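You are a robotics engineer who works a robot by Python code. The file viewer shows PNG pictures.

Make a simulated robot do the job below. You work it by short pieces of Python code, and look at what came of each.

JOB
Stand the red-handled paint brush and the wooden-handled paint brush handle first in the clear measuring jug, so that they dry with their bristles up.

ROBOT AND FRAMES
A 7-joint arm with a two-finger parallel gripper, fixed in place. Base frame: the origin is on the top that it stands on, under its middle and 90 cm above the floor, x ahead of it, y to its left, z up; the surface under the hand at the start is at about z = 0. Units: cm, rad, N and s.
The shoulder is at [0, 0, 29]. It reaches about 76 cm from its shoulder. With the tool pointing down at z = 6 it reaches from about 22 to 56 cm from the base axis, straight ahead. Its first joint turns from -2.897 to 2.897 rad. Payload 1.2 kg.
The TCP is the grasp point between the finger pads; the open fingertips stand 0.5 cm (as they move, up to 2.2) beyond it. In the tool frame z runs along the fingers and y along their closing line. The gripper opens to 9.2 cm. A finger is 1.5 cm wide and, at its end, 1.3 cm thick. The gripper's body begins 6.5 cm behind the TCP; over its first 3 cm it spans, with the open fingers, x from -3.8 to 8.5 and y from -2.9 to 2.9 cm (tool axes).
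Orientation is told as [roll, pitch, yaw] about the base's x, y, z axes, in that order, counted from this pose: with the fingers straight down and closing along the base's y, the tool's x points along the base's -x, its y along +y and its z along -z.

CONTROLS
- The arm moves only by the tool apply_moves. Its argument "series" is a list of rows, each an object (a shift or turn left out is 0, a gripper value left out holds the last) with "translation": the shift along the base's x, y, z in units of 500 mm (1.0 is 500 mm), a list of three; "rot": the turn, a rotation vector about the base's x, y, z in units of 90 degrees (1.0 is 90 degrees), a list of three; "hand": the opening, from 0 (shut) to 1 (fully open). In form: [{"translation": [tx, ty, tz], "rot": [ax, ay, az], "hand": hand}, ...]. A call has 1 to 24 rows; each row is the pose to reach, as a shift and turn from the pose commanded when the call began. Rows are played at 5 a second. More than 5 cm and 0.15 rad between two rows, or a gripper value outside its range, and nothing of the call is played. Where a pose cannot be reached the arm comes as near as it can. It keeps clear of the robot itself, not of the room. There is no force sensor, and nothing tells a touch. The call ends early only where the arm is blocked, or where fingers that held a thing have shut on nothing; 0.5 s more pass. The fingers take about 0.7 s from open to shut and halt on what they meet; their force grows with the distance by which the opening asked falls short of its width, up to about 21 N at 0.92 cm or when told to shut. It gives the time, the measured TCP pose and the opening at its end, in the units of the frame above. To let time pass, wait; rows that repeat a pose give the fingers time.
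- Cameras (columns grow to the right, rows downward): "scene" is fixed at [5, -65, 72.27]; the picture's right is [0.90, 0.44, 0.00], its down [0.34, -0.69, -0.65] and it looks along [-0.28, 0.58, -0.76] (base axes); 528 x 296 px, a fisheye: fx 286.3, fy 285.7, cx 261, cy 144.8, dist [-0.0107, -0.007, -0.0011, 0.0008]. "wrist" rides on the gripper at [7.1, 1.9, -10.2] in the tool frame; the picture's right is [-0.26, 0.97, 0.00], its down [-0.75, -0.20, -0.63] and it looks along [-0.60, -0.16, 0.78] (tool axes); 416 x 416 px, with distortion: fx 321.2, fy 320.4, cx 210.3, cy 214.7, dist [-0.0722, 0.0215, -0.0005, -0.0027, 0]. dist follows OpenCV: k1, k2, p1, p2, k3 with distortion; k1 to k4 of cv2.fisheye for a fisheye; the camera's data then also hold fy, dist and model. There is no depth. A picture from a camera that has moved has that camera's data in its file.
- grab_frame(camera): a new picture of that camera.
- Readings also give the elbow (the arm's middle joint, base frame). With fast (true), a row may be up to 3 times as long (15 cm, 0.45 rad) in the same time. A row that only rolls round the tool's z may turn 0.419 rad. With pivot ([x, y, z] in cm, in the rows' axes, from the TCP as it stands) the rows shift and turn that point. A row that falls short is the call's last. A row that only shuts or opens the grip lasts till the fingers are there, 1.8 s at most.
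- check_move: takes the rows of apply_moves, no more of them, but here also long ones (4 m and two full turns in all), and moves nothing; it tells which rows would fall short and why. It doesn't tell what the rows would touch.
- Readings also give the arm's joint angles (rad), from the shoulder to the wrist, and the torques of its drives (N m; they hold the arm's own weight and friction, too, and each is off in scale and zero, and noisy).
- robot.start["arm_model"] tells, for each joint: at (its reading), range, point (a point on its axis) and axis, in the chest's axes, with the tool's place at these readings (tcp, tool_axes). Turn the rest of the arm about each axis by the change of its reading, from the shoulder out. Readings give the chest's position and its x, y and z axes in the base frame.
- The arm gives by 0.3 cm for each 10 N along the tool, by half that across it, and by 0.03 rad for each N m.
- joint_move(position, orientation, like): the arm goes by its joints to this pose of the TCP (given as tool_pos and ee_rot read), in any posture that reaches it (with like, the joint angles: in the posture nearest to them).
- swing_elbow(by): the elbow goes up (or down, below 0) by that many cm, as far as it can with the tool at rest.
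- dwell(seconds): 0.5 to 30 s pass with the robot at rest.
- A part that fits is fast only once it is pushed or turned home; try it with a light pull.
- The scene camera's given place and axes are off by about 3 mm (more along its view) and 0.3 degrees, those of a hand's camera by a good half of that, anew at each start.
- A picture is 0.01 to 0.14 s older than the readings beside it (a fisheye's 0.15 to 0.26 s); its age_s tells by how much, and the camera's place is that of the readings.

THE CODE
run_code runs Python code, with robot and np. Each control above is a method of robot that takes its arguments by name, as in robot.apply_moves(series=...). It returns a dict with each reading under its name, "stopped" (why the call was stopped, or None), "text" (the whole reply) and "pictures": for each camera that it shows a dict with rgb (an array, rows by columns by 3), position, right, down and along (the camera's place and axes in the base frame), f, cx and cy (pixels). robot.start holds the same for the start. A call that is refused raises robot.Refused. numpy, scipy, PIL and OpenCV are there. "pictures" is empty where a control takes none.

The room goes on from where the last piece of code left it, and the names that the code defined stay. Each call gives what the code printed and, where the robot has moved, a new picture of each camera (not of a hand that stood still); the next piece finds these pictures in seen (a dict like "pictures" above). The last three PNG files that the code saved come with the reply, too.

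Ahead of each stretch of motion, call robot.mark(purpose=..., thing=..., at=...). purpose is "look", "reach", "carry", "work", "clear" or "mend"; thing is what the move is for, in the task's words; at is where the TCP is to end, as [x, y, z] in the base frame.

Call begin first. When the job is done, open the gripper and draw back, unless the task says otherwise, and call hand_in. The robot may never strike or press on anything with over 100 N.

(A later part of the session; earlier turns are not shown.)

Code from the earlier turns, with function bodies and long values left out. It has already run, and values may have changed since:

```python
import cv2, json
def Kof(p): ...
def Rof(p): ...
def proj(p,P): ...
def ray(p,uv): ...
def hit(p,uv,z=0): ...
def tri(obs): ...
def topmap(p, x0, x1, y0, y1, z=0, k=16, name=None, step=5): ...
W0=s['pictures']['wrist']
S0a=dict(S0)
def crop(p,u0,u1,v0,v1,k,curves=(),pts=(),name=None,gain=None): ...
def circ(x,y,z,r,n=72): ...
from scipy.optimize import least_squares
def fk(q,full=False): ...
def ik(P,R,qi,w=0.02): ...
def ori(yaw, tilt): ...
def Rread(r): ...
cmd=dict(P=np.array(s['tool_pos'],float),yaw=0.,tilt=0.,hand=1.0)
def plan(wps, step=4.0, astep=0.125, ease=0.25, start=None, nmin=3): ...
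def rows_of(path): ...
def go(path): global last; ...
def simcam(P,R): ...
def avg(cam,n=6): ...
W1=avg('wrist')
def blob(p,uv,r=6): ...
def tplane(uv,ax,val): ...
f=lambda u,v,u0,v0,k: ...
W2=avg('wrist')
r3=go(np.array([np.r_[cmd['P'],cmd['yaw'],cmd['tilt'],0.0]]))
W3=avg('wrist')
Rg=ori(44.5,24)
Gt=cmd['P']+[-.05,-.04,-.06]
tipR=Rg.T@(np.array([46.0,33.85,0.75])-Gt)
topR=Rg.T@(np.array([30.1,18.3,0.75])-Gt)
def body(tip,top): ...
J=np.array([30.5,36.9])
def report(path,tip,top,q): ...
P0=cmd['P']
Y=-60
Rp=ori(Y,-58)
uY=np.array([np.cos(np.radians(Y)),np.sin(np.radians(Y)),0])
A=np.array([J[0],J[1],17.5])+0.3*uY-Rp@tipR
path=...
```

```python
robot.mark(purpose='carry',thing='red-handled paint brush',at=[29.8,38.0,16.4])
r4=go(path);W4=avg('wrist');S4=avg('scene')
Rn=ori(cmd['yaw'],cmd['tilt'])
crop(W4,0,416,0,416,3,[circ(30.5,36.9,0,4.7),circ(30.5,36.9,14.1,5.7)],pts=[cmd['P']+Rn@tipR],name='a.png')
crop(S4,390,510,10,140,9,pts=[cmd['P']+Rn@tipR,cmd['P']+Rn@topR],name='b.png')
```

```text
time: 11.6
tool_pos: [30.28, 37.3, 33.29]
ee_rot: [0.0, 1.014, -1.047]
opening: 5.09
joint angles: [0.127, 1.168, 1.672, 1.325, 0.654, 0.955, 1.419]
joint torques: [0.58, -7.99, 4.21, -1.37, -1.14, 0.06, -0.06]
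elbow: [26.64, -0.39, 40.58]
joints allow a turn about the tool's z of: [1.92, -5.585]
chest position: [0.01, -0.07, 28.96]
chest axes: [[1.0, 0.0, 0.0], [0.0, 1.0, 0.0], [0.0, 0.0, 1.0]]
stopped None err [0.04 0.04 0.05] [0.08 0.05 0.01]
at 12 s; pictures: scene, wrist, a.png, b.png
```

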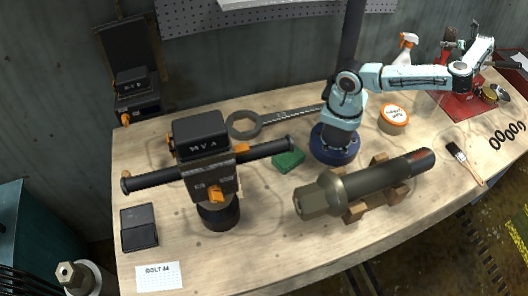

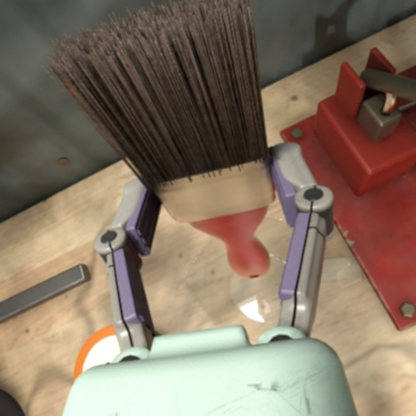

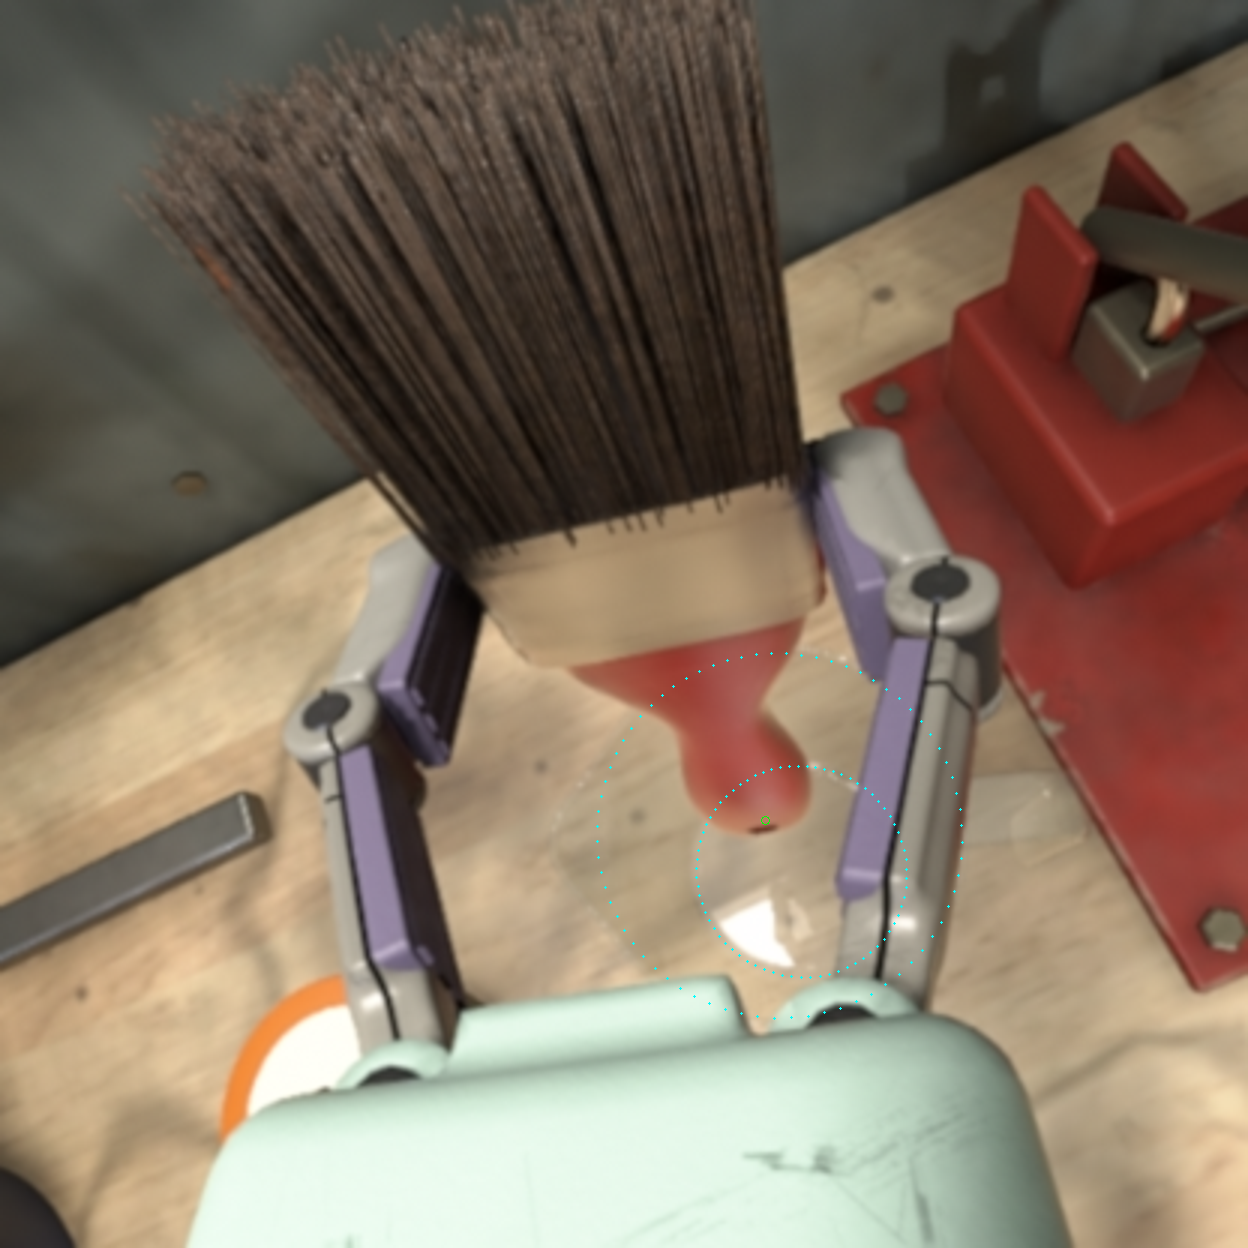

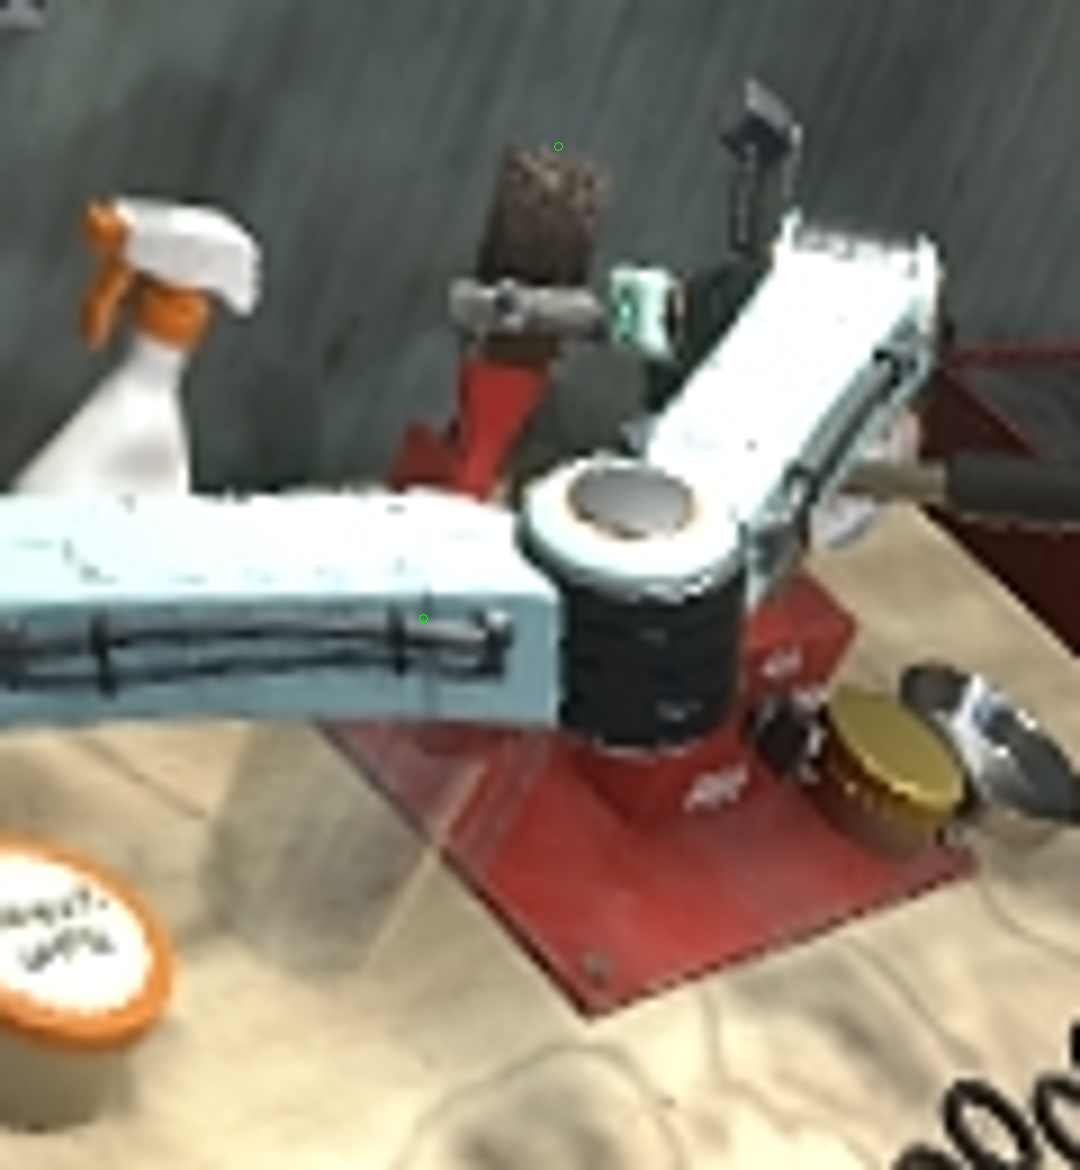

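```python
W4=avg('wrist',16)
def enh(p):
    a=p['rgb'].astype(float)+8
    c=np.log(a[...,0]/a[...,1]);c=cv2.GaussianBlur(c,(0,0),.8)
    o=dict(p);o['rgb']=np.repeat(np.clip((c-.04)/.16*255,0,255)[...,None],3,2).astype(np.uint8);return o
crop(W4,170,380,195,355,6,name='a.png',gain=(90,210))
crop(enh(W4),170,380,195,355,6,[circ(30.5,36.9,0,4.7,24),circ(30.5,36.9,14.1,5.7,36)],name='b.png')
crop(W1,296,416,25,260,6,[circ(30.5,36.9,0,4.7,24),circ(30.5,36.9,14.1,5.7,36)],name='c.png',gain=(60,230))
```

```text
at 12 s; pictures: a.png, b.png, c.png
```

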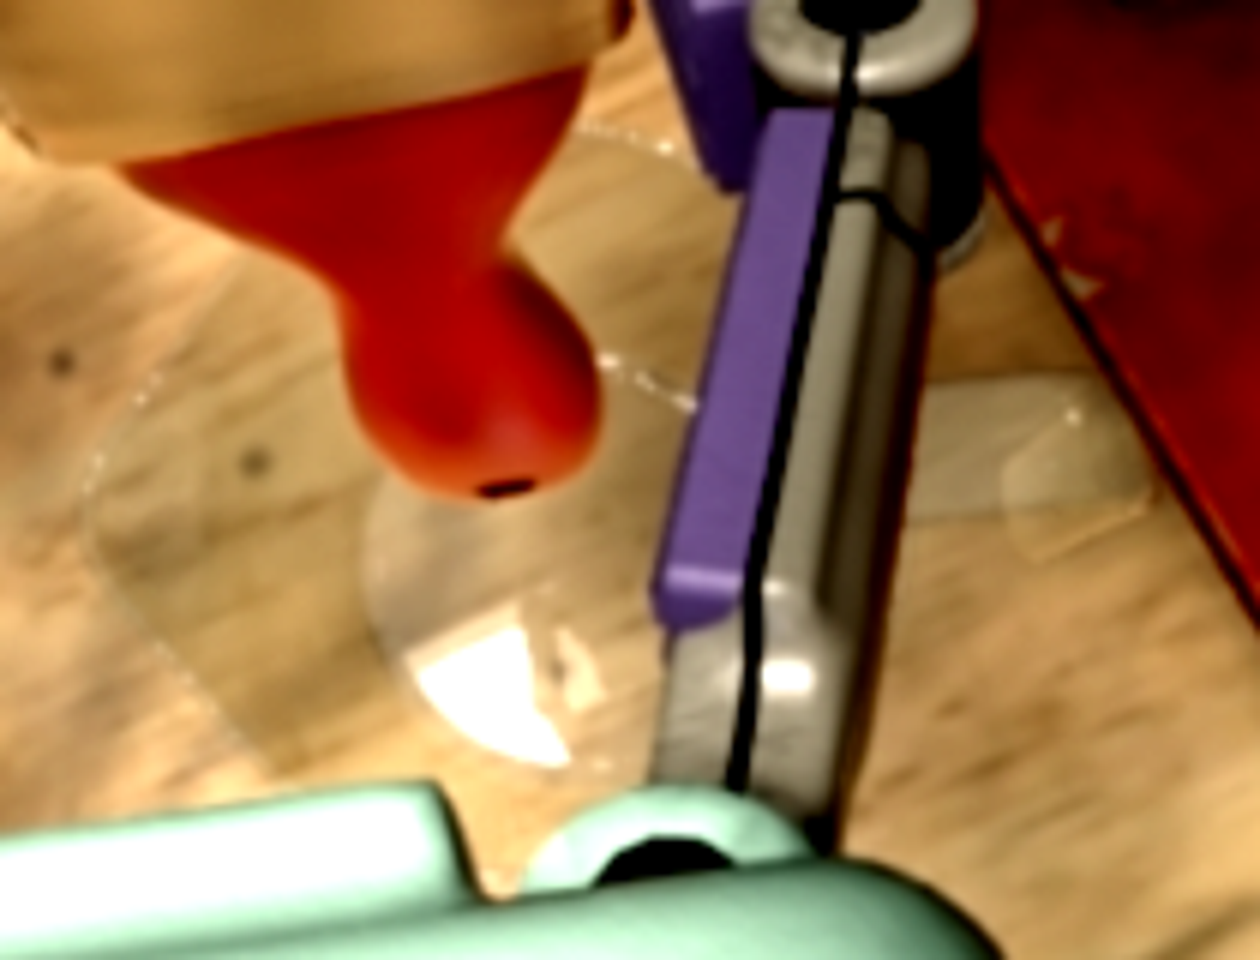

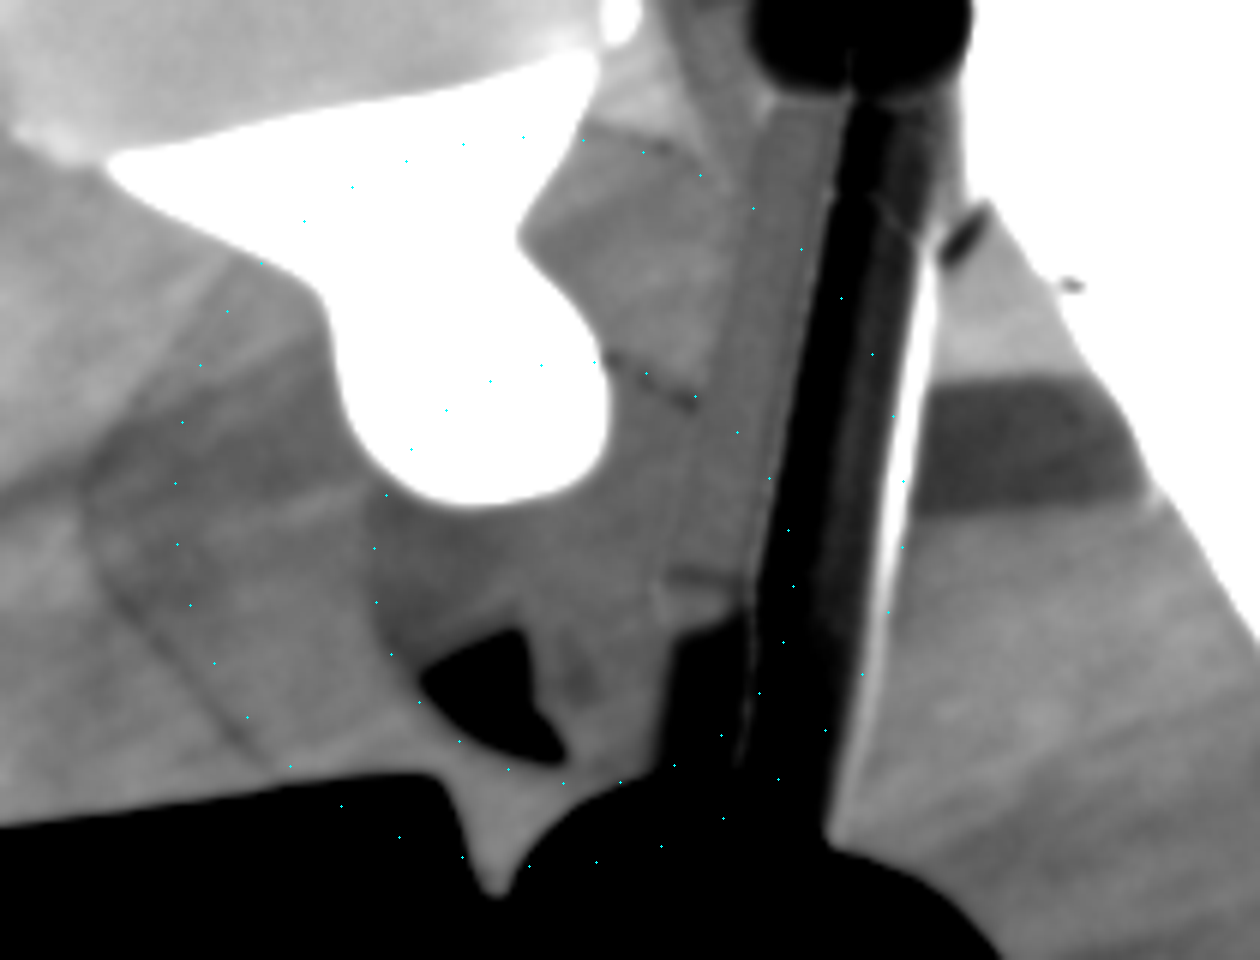

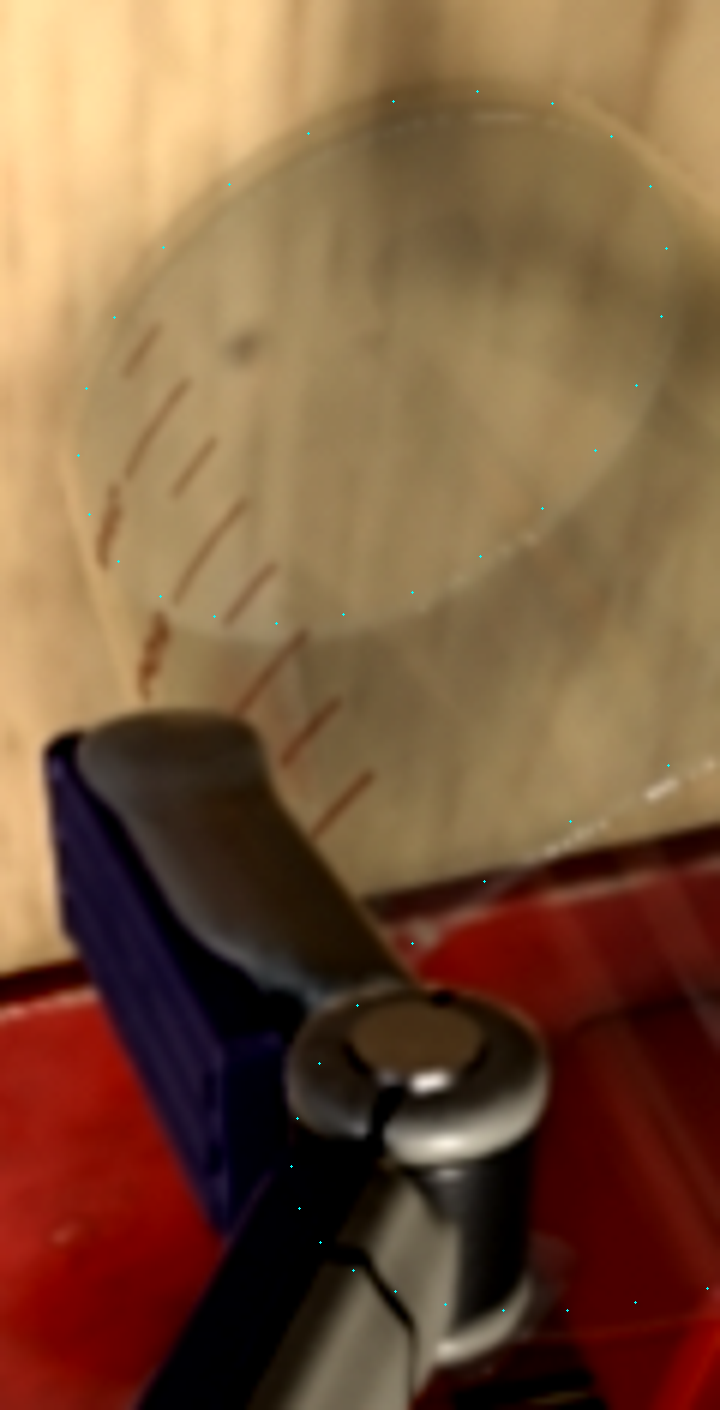

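```python
def fitc(obs,x0):
    def res(x):
        C=circ(*x,n=1440);return np.array([np.min(np.linalg.norm(proj(p,C)-np.array(uv),axis=1))*np.sign(np.linalg.norm(hit(p,uv,x[2])[0,:2]-x[:2])-x[3]) for p,uv in obs])
    def res2(x): return np.array([np.linalg.norm(hit(p,uv,x[2])[0,:2]-x[:2])-x[3] for p,uv in obs])
    o=least_squares(res2,x0);return o.x,o.fun
rim=[(W4,f(u,v,170,195,6)) for u,v in [(590,126),(665,146),(240,255),(270,765)]]+[(W1,f(u,v,296,25,6)) for u,v in [(710,762),(660,788),(560,845),(420,935),(600,1338),(715,1325)]]+[(S0a,f(u,v,400,65,16)) for u,v in [(440,172),(560,205),(660,275),(332,230),(720,440)]]
flo=[(W4,f(u,v,170,195,6)) for u,v in [(606,360),(690,404),(366,560),(380,635),(425,700),(490,748),(560,768)]]+[(W1,f(u,v,296,25,6)) for u,v in [(500,116),(400,126),(675,320),(530,541),(460,584),(290,640),(85,430),(230,200)]]
print(fitc(rim,[30.5,37,14,5.7]));print(fitc(flo,[30.5,37,.4,4.5]))
print('handle',hit(W4,f(1140,440,170,195,6),13),'spout',hit(W4,f(85,510,170,195,6),14.2))
```

```text
(array([30.46, 36.84, 14.42,  5.84]), array([ 0.07,  0.06,  0.12, -0.05, -0.03, -0.04, -0.03,  0.19,  0.22,  0.43, -0.22, -0.18, -0.39,  0.06, -0.2 ]))
(array([30.46, 36.93,  0.44,  4.62]), array([ 0.05, -0.21,  0.16,  0.1 , -0.08, -0.16, -0.2 , -0.09, -0.06,  0.01,  0.02, -0.04,  0.14,  0.18,  0.17]))
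handle [[39.08 40.82 13.  ]] spout [[23.91 34.02 14.2 ]]
at 12 s; pictures: none, as the robot has not moved
```

```python
J=np.array([30.46,36.9])
Rp=ori(Y,-56)
B=np.array([J[0],J[1],0.52])-0.7*uY-Rp@tipR;print(B)
robot.mark(purpose='carry',thing='red-handled paint brush',at=B.tolist())
path=plan([(B,Y,-56,0)],step=2.6,ease=.4)
print(len(path),robot.check_move(series=rows_of(path))['text'])
r5=go(path);W5=avg('wrist');S5=avg('scene')
Rn=ori(cmd['yaw'],cmd['tilt'])
crop(W5,0,416,0,416,3,[circ(*J,.4,4.6),circ(*J,14.3,5.8)],pts=[cmd['P']+Rn@tipR],name='a.png')
crop(S5,390,510,25,145,9,pts=[cmd['P']+Rn@tipR,cmd['P']+Rn@topR],name='b.png')
```

```text
[29.43 38.6  16.22]
10 every row is in reach
time: 14.2
tool_pos: [29.46, 38.54, 16.13]
ee_rot: [-0.003, 0.975, -1.049]
opening: 5.09
joint angles: [0.103, 1.433, 1.433, 1.48, 0.524, 0.672, 1.258]
joint torques: [0.02, -8.25, 4.41, -1.05, -1.19, 0.16, -0.07]
elbow: [28.83, -0.32, 32.33]
joints allow a turn about the tool's z of: [2.094, -5.236]
chest position: [0.01, -0.07, 28.96]
chest axes: [[1.0, 0.0, 0.0], [0.0, 1.0, 0.0], [0.0, 0.0, 1.0]]
stopped None err [ 0.03 -0.06 -0.09] [-0.17  0.02  0.04]
at 14 s; pictures: scene, wrist, a.png, b.png
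```

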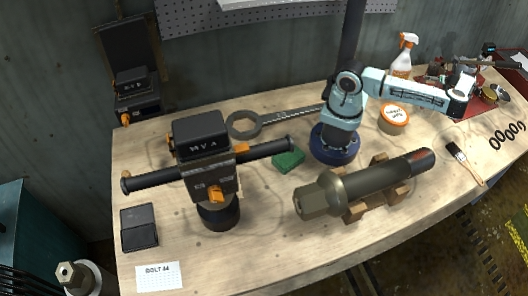

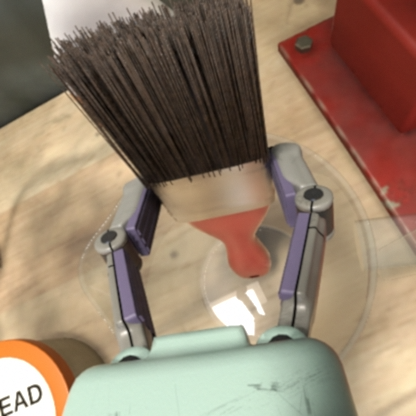

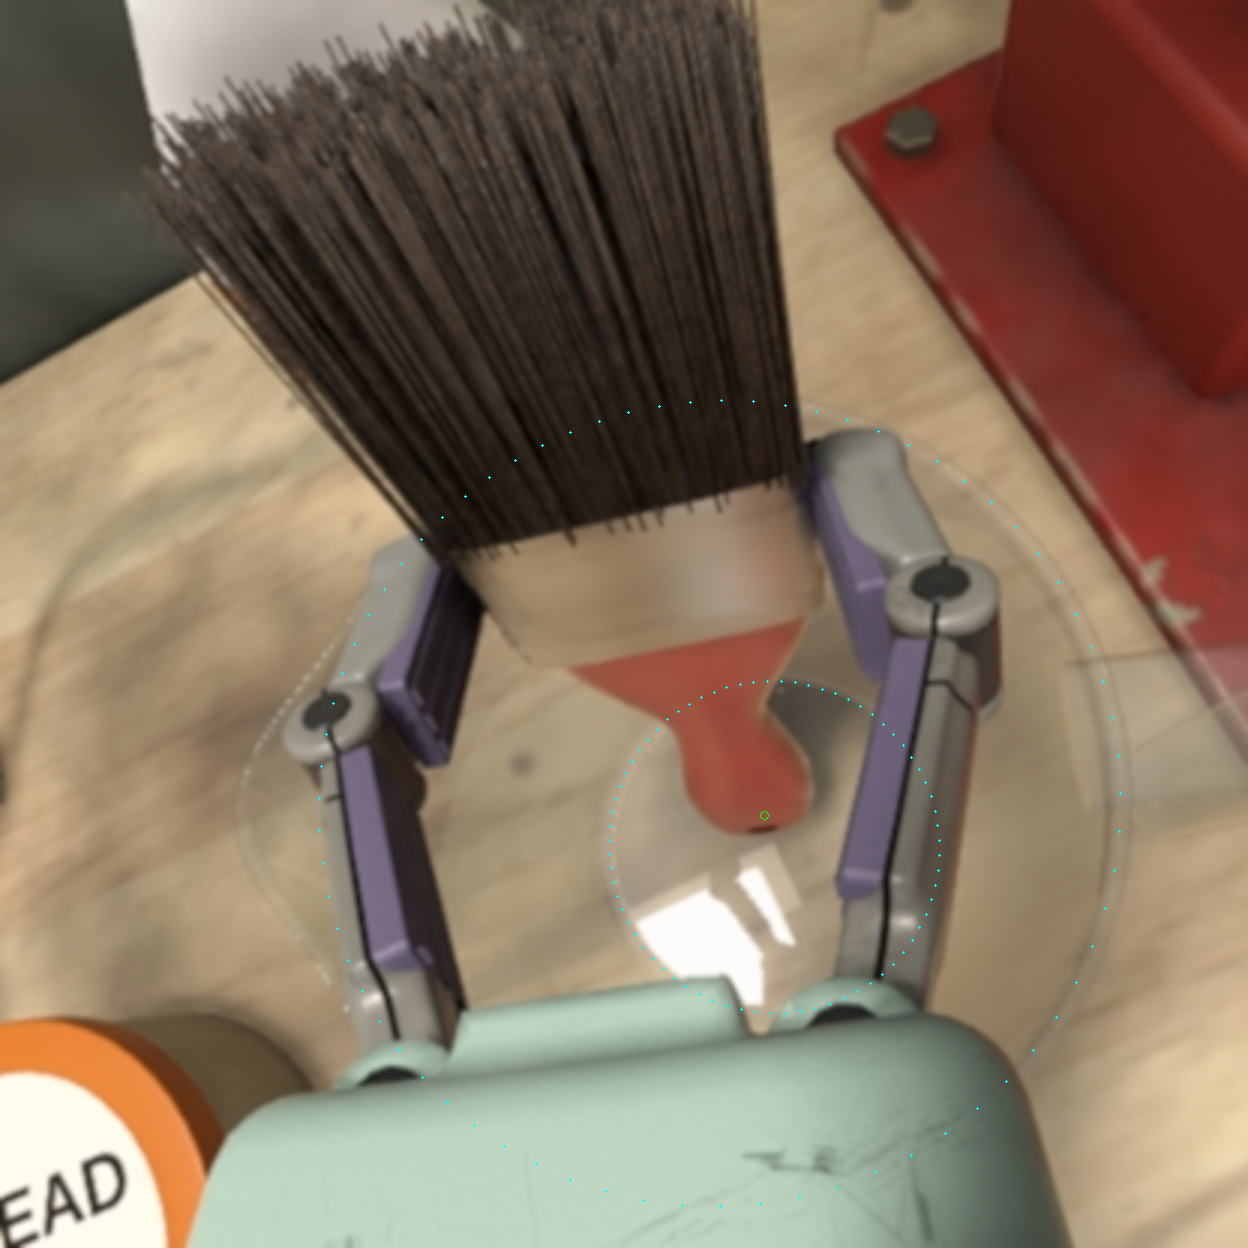

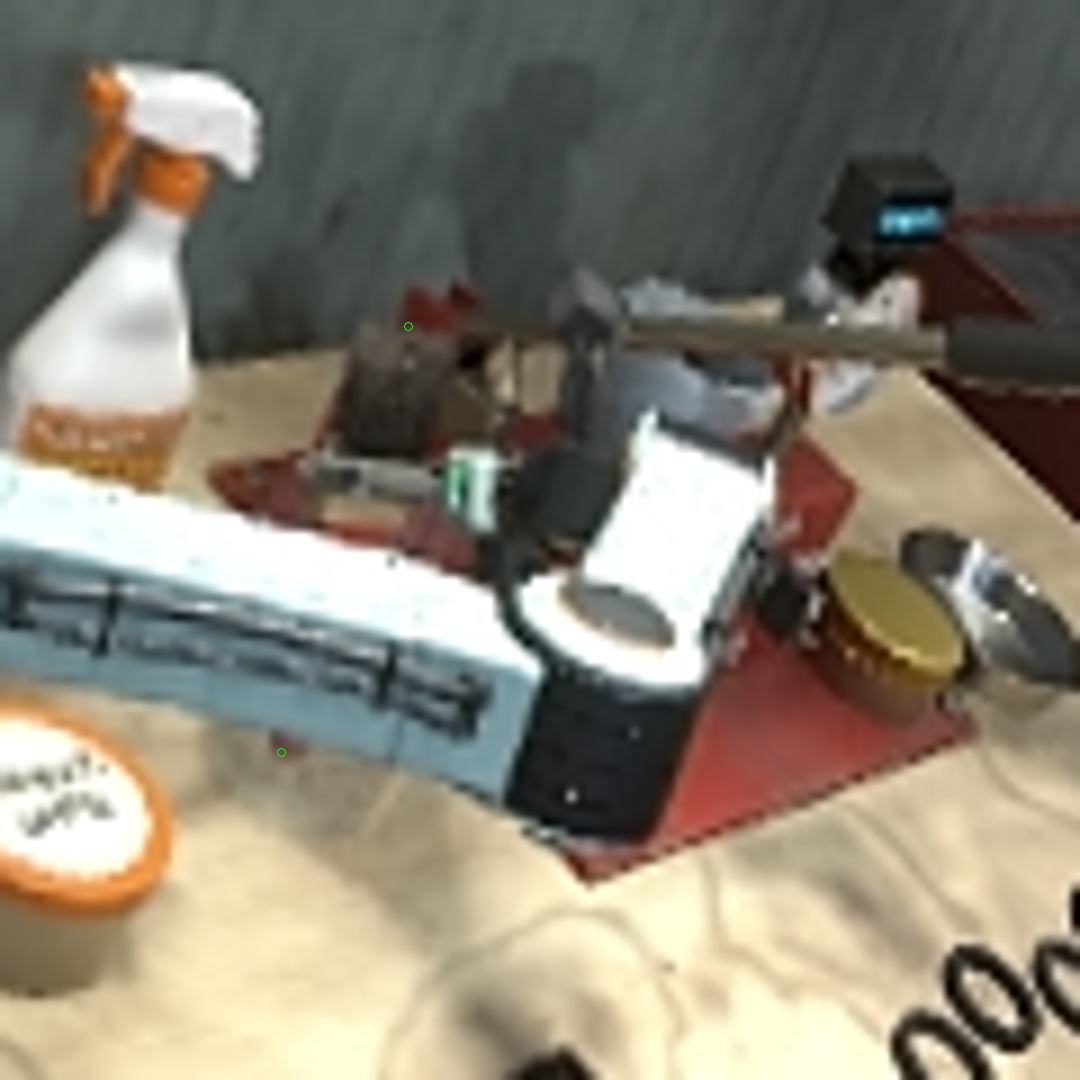

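```python
Rn=ori(cmd['yaw'],cmd['tilt']);P0=cmd['P'].copy()
back=P0-Rn[:,2]*7+[0,0,.5]
robot.mark(purpose='clear',thing='red-handled paint brush',at=back.tolist())
r6=go(np.array([np.r_[P0,cmd['yaw'],cmd['tilt'],0.72]]))
W6=avg('wrist')
crop(W6,0,416,0,416,3,[circ(*J,.4,4.6),circ(*J,14.3,5.8)],name='a.png')
topmap(W0,38,64,4,28,0.7,40,'b.png',step=1);topmap(W1,38,64,4,28,0.7,40,'c.png',step=1)
```

```text
time: 15.3
tool_pos: [29.46, 38.54, 16.13]
ee_rot: [-0.001, 0.976, -1.047]
opening: 6.64
joint angles: [0.101, 1.433, 1.433, 1.48, 0.524, 0.672, 1.258]
joint torques: [0.52, -8.49, 4.16, -0.63, -0.96, 0.21, -0.04]
elbow: [28.83, -0.32, 32.33]
joints allow a turn about the tool's z of: [2.094, -5.236]
chest position: [0.01, -0.07, 28.96]
chest axes: [[1.0, 0.0, 0.0], [0.0, 1.0, 0.0], [0.0, 0.0, 1.0]]
stopped None err [ 0.03 -0.06 -0.09] [-0.08 -0.01  0.06]
at 15 s; pictures: scene, wrist, a.png, b.png, c.png
```

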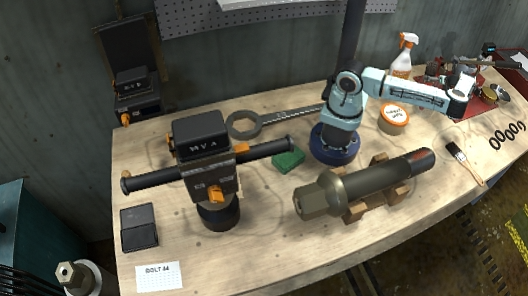

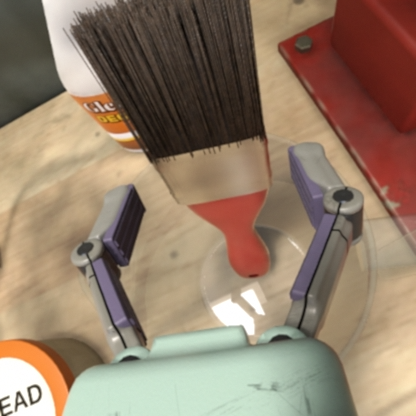

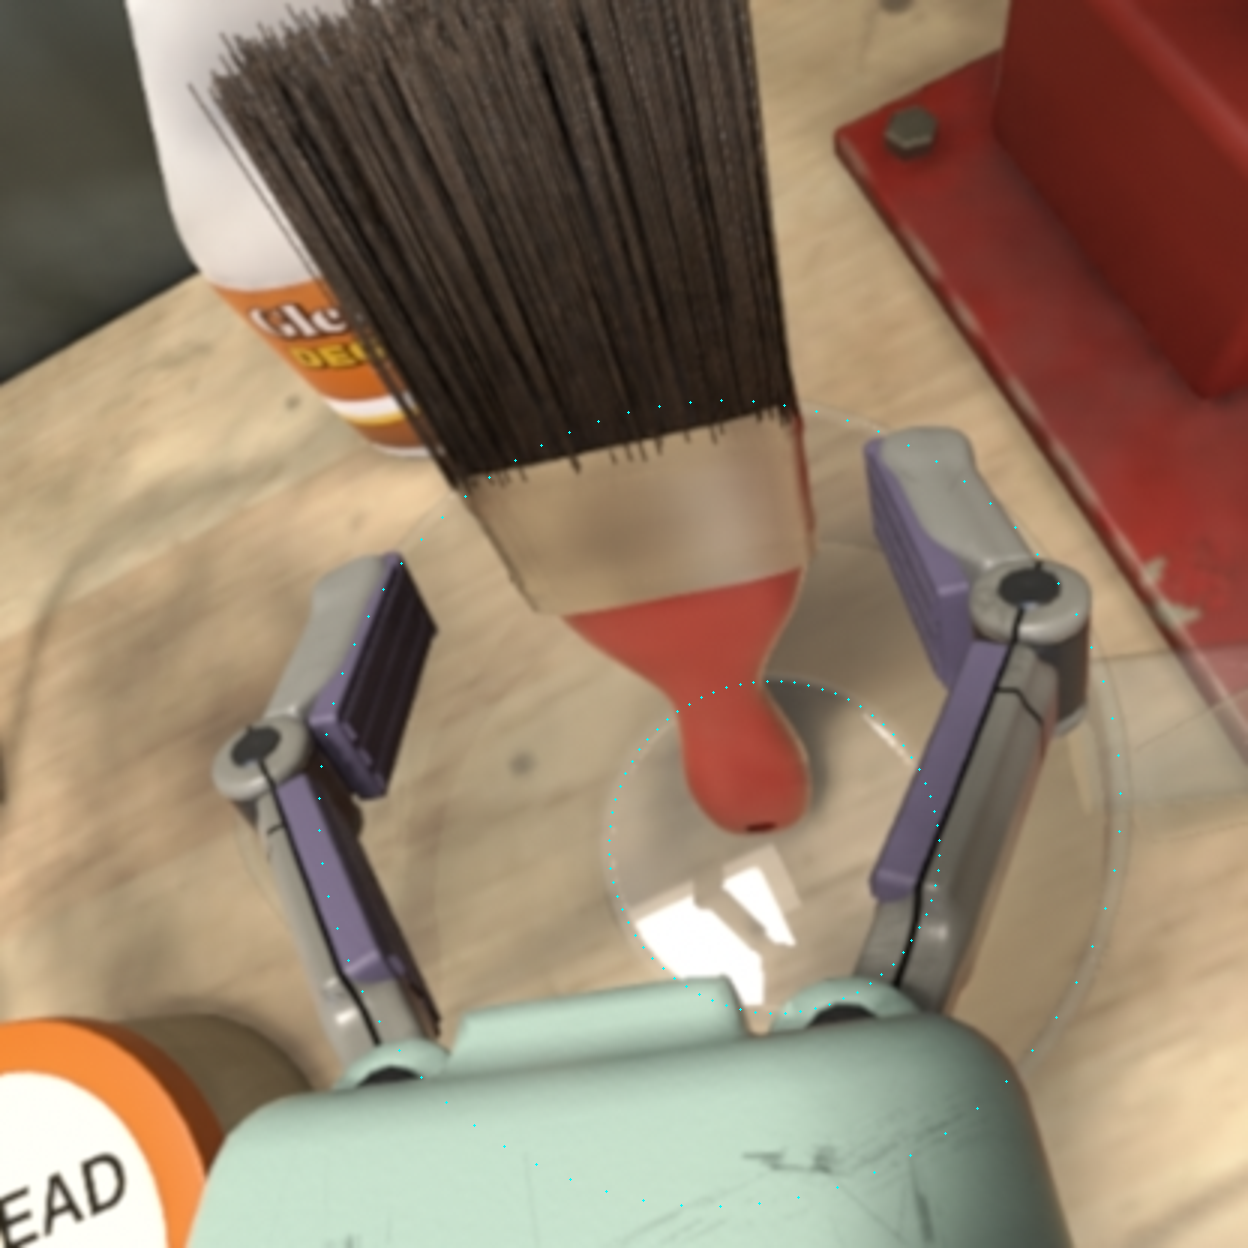

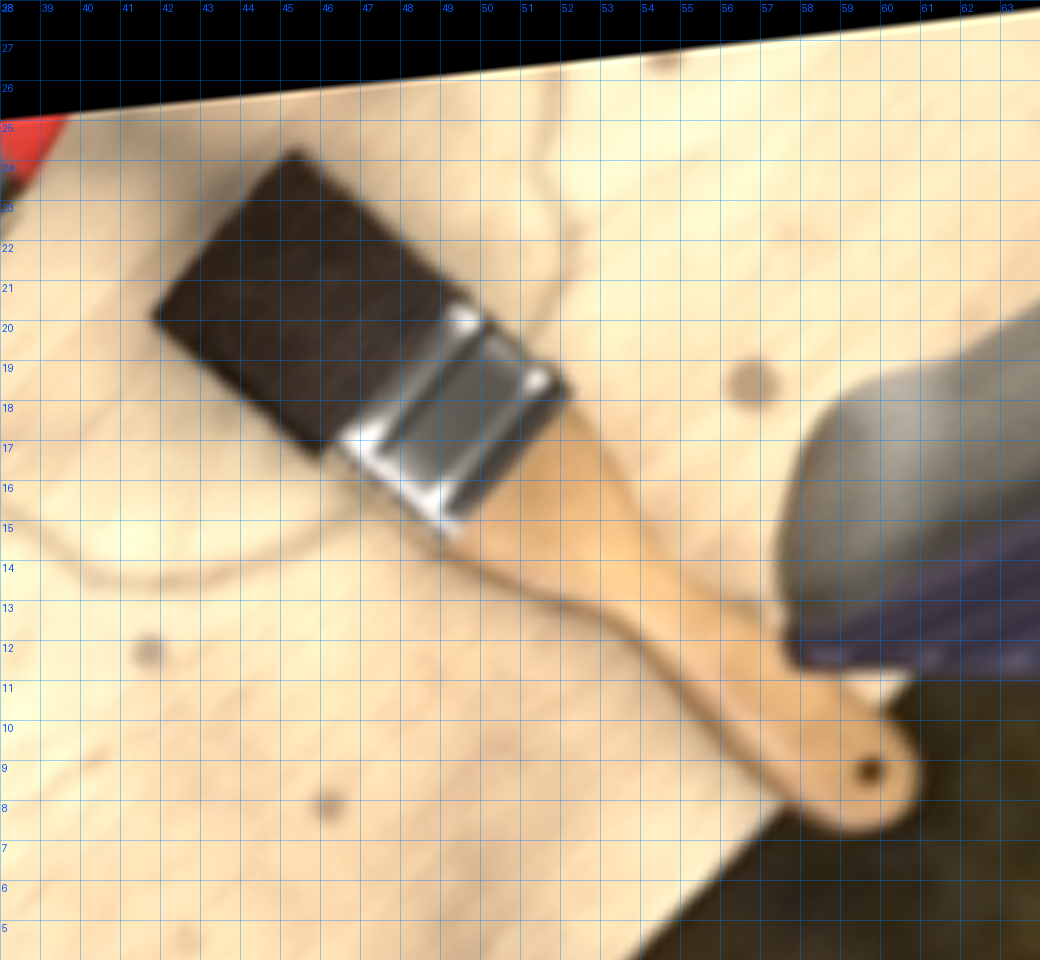

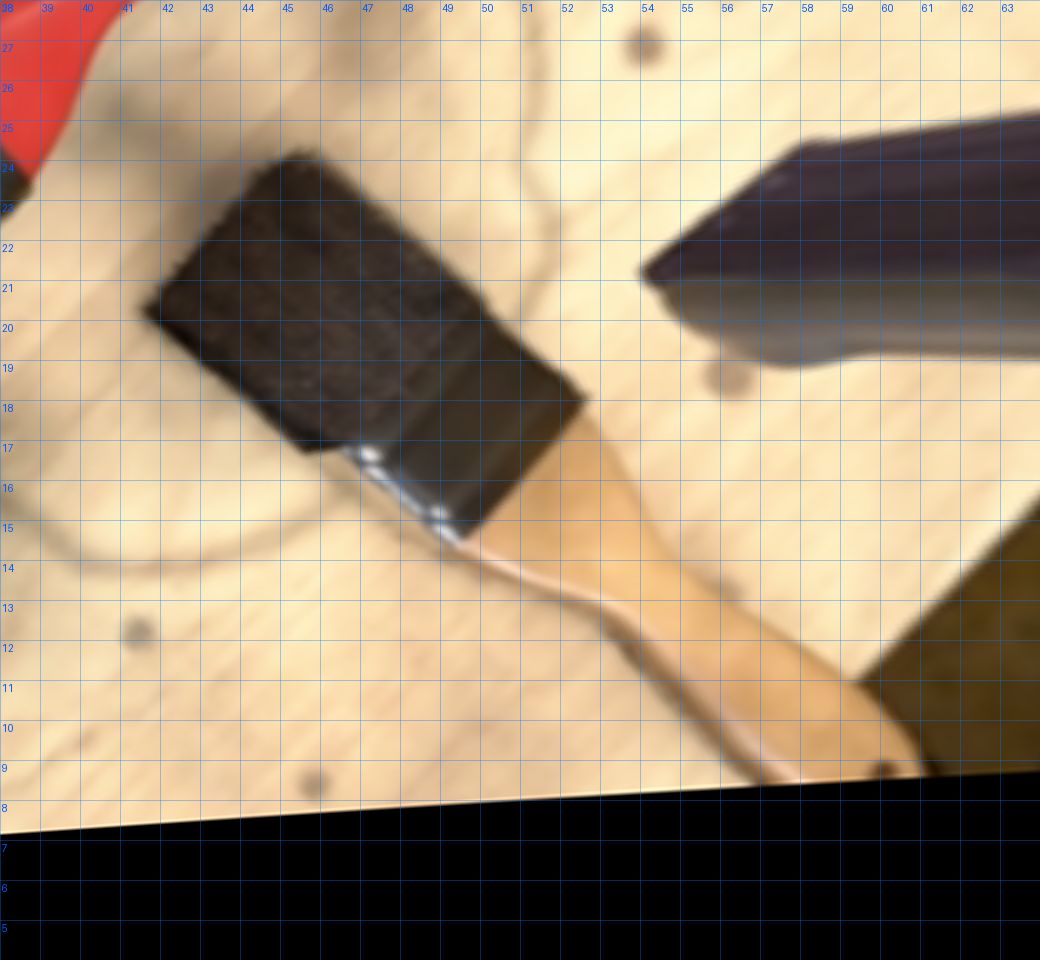

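```python
YW=-39.7;hW=np.array([np.cos(np.radians(YW)),np.sin(np.radians(YW)),0])
GW=np.array([49.35,17.35,2.27])-hW*(0.6+0.8);RW=ori(YW,28)
pre=GW+[0,0,8.5]-hW*1.5
print(GW,pre)
path=plan([(P0-Rn[:,2]*6+[0,0,.6],Y,-56,.72),(np.array([39.5,27,21.5]),-52,-26,.75),(np.array([44.8,21.3,16.5]),-43,8,.77),(pre,YW,25,.77)],astep=.135,ease=.2)
print(len(path));report(path,np.zeros(3),np.zeros(3),np.array(r6['joint angles']))
print(robot.check_move(series=rows_of(path))['text'])
```

```text
[48.27 18.24  2.27] [47.12 19.2  10.77]
16
[ 29.82  37.81  17.07 -60.   -56.  ] tip [29.82 37.81 17.07] jug 0.8 handle 3.7 minz 15.1 [0.13 1.42 1.45 1.49 0.53 0.69 1.26] 0.0
[ 30.56  36.42  18.57 -60.   -56.  ] tip [30.56 36.42 18.57] jug 2.3 handle 3.3 minz 16.6 [0.17 1.39 1.47 1.5  0.54 0.74 1.27] 0.0
[ 31.97  34.22  20.2  -60.   -56.  ] tip [31.97 34.22 20.2 ] jug 4.0 handle 4.3 minz 18.3 [0.22 1.35 1.48 1.48 0.55 0.81 1.25] 0.0
[ 34.32  31.64  20.88 -58.65 -50.94] tip [34.32 31.64 20.88] jug 4.6 handle 4.8 minz 18.8 [0.21 1.25 1.4  1.38 0.59 0.94 1.19] 0.0
[ 36.02  30.1   21.2  -56.77 -43.88] tip [36.02 30.1  21.2 ] jug 5.6 handle 5.4 minz 19.1 [0.15 1.14 1.28 1.28 0.63 1.05 1.11] 0.0
[ 37.45  28.88  21.38 -54.88 -36.83] tip [37.45 28.88 21.38] jug 6.9 handle 6.3 minz 19.2 [0.06 1.05 1.12 1.19 0.66 1.14 1.04] 0.0
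[ 38.78  27.7   21.48 -53.   -29.77] tip [38.78 27.7  21.48] jug 7.9 handle 7.3 minz 19.2 [-0.04  0.98  0.95  1.12  0.67  1.21  0.97] 0.0
[ 40.12  26.36  21.43 -51.12 -22.72] tip [40.12 26.36 21.43] jug 9.2 handle 8.2 minz 19.2 [-0.13  0.93  0.77  1.07  0.67  1.25  0.91] 0.0
[ 41.32  25.05  20.87 -49.17 -15.69] tip [41.32 25.05 20.87] jug 10.5 handle 9.1 minz 18.7 [-0.21  0.9   0.61  1.05  0.67  1.25  0.85] 0.0
[ 42.41  23.84  19.85 -47.21  -8.65] tip [42.41 23.84 19.85] jug 11.7 handle 10.0 minz 17.7 [-0.28  0.89  0.5   1.06  0.68  1.2   0.8 ] 0.0
[ 43.43  22.71  18.53 -45.32  -1.6 ] tip [43.43 22.71 18.53] jug 12.9 handle 11.1 minz 16.5 [-0.34  0.88  0.41  1.1   0.7   1.11  0.76] 0.0
[ 44.44  21.66  17.04 -43.57   5.49] tip [44.44 21.66 17.04] jug 11.5 handle 11.4 minz 15.0 [-0.38  0.89  0.35  1.14  0.72  1.    0.73] 0.0
[ 45.46  20.68  15.3  -42.02  12.62] tip [45.46 20.68 15.3 ] jug 8.9 handle 8.5 minz 13.1 [-0.42  0.9   0.3   1.19  0.74  0.87  0.72] 0.0
[ 46.26  19.94  13.29 -40.86  18.53] tip [46.26 19.94 13.29] jug 6.6 handle 6.0 minz 11.1 [-0.45  0.93  0.27  1.24  0.75  0.74  0.73] 0.0
[ 46.81  19.46  11.7  -40.11  22.66] tip [46.81 19.46 11.7 ] jug 5.6 handle 4.6 minz 9.5 [-0.48  0.96  0.25  1.26  0.76  0.65  0.75] 0.0
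[ 47.12  19.2   10.77 -39.7   25.  ] tip [47.12 19.2  10.77] jug 5.5 handle 4.4 minz 8.5 [-0.49  0.99  0.23  1.27  0.77  0.6   0.76] 0.0
every row is in reach
at 15 s; pictures: scene, wrist
```

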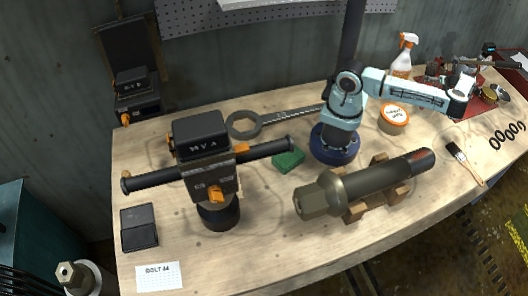

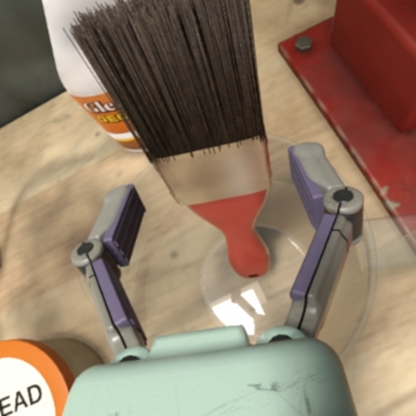

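```python
r7=go(plan([(back,Y,-56,.72)],step=3.0))
W7=robot.grab_frame(camera='wrist')['pictures']['wrist']
if r7['stopped'] is None:
    robot.mark(purpose='reach',thing='wooden-handled paint brush',at=GW.tolist())
    path=plan([(np.array([39.5,27,21.8]),-52,-28,.75),(np.array([44.8,21.3,16.5]),-43,8,.77),(pre,YW,25,.77)],astep=.135,ease=.2)
    r8=go(path);W8=avg('wrist');S8=avg('scene')
    topmap(W8,38,64,4,28,0.7,40,'b.png',step=1)
    crop(S8,390,510,50,190,8,name='a.png')
```

```text
time: 16.5
tool_pos: [32.25, 33.47, 20.68]
ee_rot: [-0.001, 0.976, -1.047]
opening: 6.64
joint angles: [0.237, 1.349, 1.499, 1.475, 0.593, 0.831, 1.229]
joint torques: [0.69, -8.75, 4.22, -1.18, -0.85, 0.3, -0.07]
elbow: [28.35, -3.84, 35.34]
joints allow a turn about the tool's z of: [2.094, -5.236]
chest position: [0.01, -0.07, 28.96]
chest axes: [[1.0, 0.0, 0.0], [0.0, 1.0, 0.0], [0.0, 0.0, 1.0]]
stopped None err [-0.08 -0.1   0.04] [-0.08 -0.01  0.06]
time: 19.7
tool_pos: [47.13, 19.19, 10.72]
ee_rot: [-0.001, -0.439, -0.691]
opening: 6.91
joint angles: [-0.482, 0.99, 0.251, 1.271, 0.791, 0.592, 0.744]
joint torques: [-0.1, -10.03, 0.14, -3.2, 0.36, -0.33, 0.03]
elbow: [22.7, 12.58, 42.54]
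joints allow a turn about the tool's z of: [2.618, -5.061]
chest position: [0.01, -0.07, 28.96]
chest axes: [[1.0, 0.0, 0.0], [0.0, 1.0, 0.0], [0.0, 0.0, 1.0]]
stopped None err [ 0.01 -0.01 -0.05] [-0.14 -0.08  0.08]
at 20 s; pictures: scene, wrist, b.png, a.png
```

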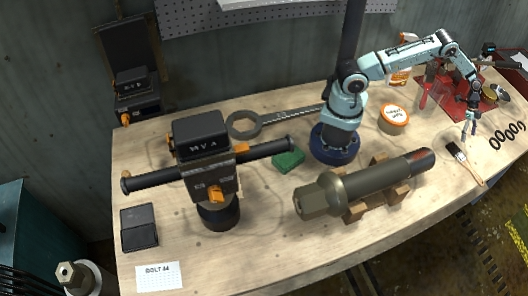

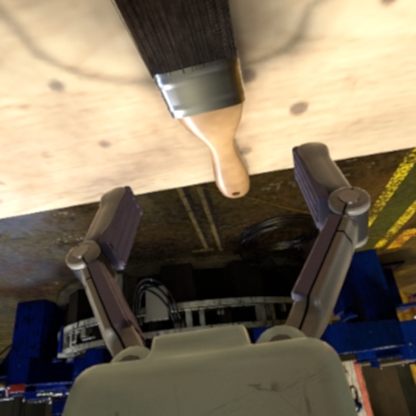

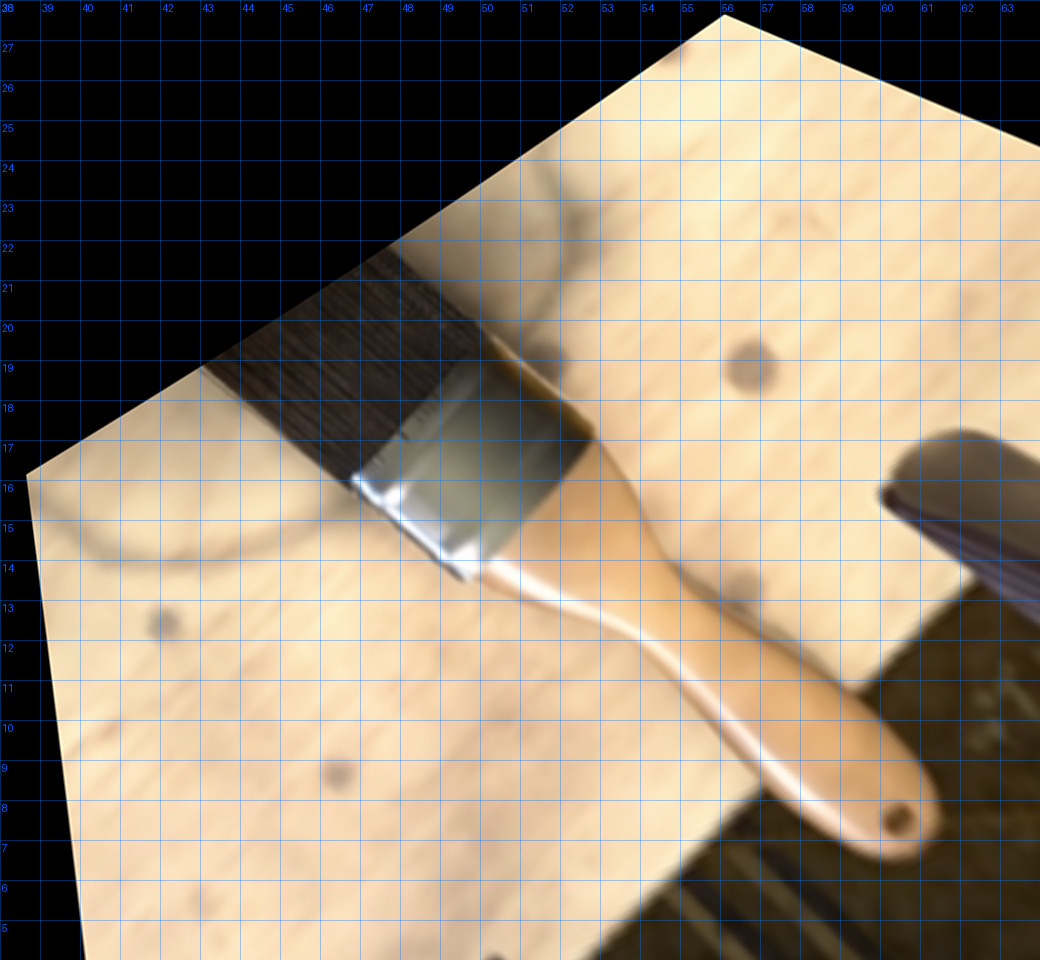

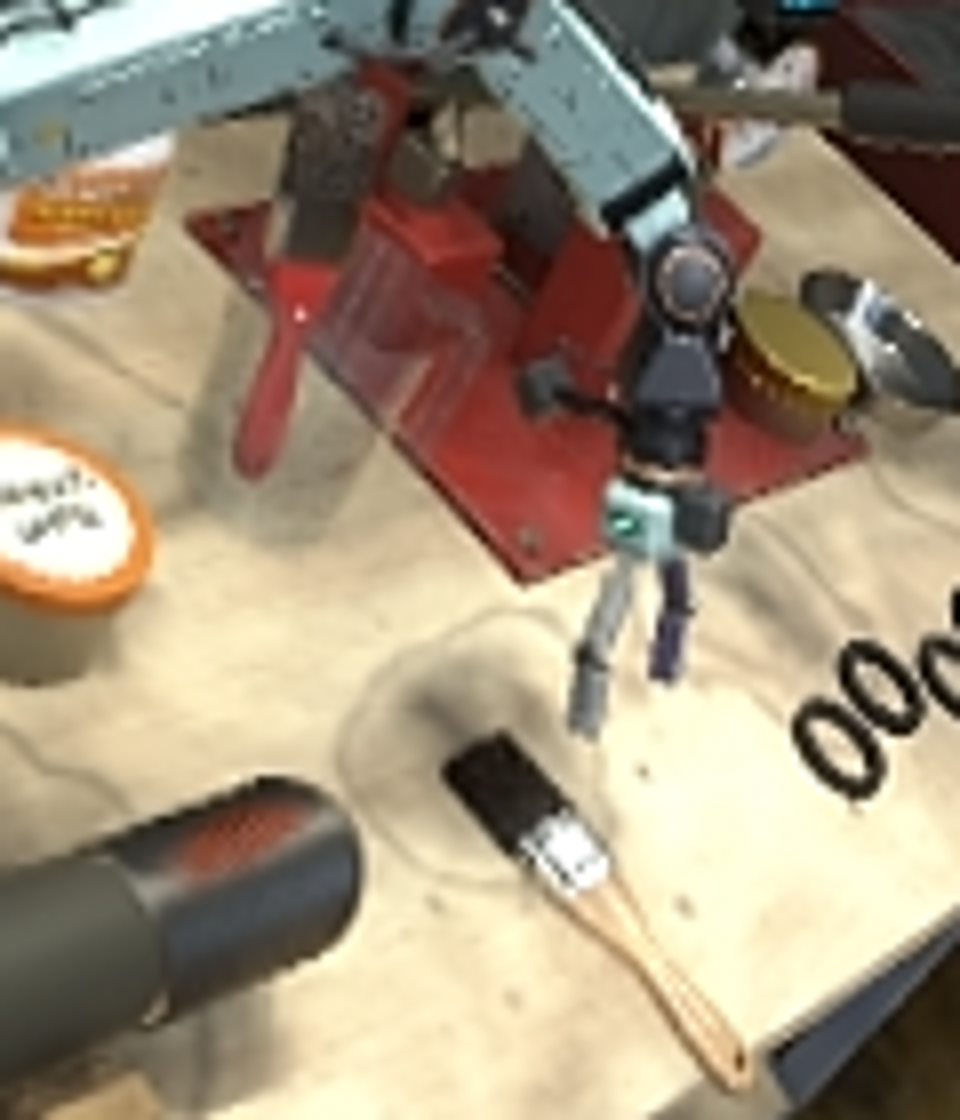

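```python
def m2uv(p,u,v,z=.7): return proj(p,[38+u/40,28-v/40,z])[0]
print('hole',tri([(W0,m2uv(W0,869,771)),(W8,m2uv(W8,898,820))]),tri([(W1,m2uv(W1,883,773)),(W8,m2uv(W8,898,820))]))
print('spot',tri([(W0,m2uv(W0,752,384)),(W1,m2uv(W1,729,377)),(W8,m2uv(W8,751,366))]))
print('spot',tri([(W0,m2uv(W0,328,806)),(W1,m2uv(W1,313,785)),(W8,m2uv(W8,338,775))]))
print('fer',tri([(W0,m2uv(W0,570,398)),(W1,m2uv(W1,585,405)),(W8,m2uv(W8,594,437))]))
topmap(W8,38,64,4,28,1.4,40,'a.png',step=1);topmap(W0,38,64,4,28,1.4,40,'b.png',step=1)
```

```text
hole (array([59.26,  8.58,  1.56]), [array([0.2, 0.4]), array([-0.7, -0.4])]) (array([58.98,  8.87,  1.7 ]), [array([-0.5,  1.2]), array([-0.8, -1.3])])
spot (array([57.14, 18.64,  0.12]), [array([0., 0.]), array([-0.6,  1. ]), array([-0.9, -1.9])])
spot (array([46.53,  8.05,  0.02]), [array([0.5, 0.3]), array([-2. ,  0.7]), array([-1.3, -2.3])])
fer (array([51.89, 17.74,  1.58]), [array([0.2, 0.4]), array([-0.7,  1.1]), array([-2.1, -2.8])])
at 20 s; pictures: a.png, b.png
```

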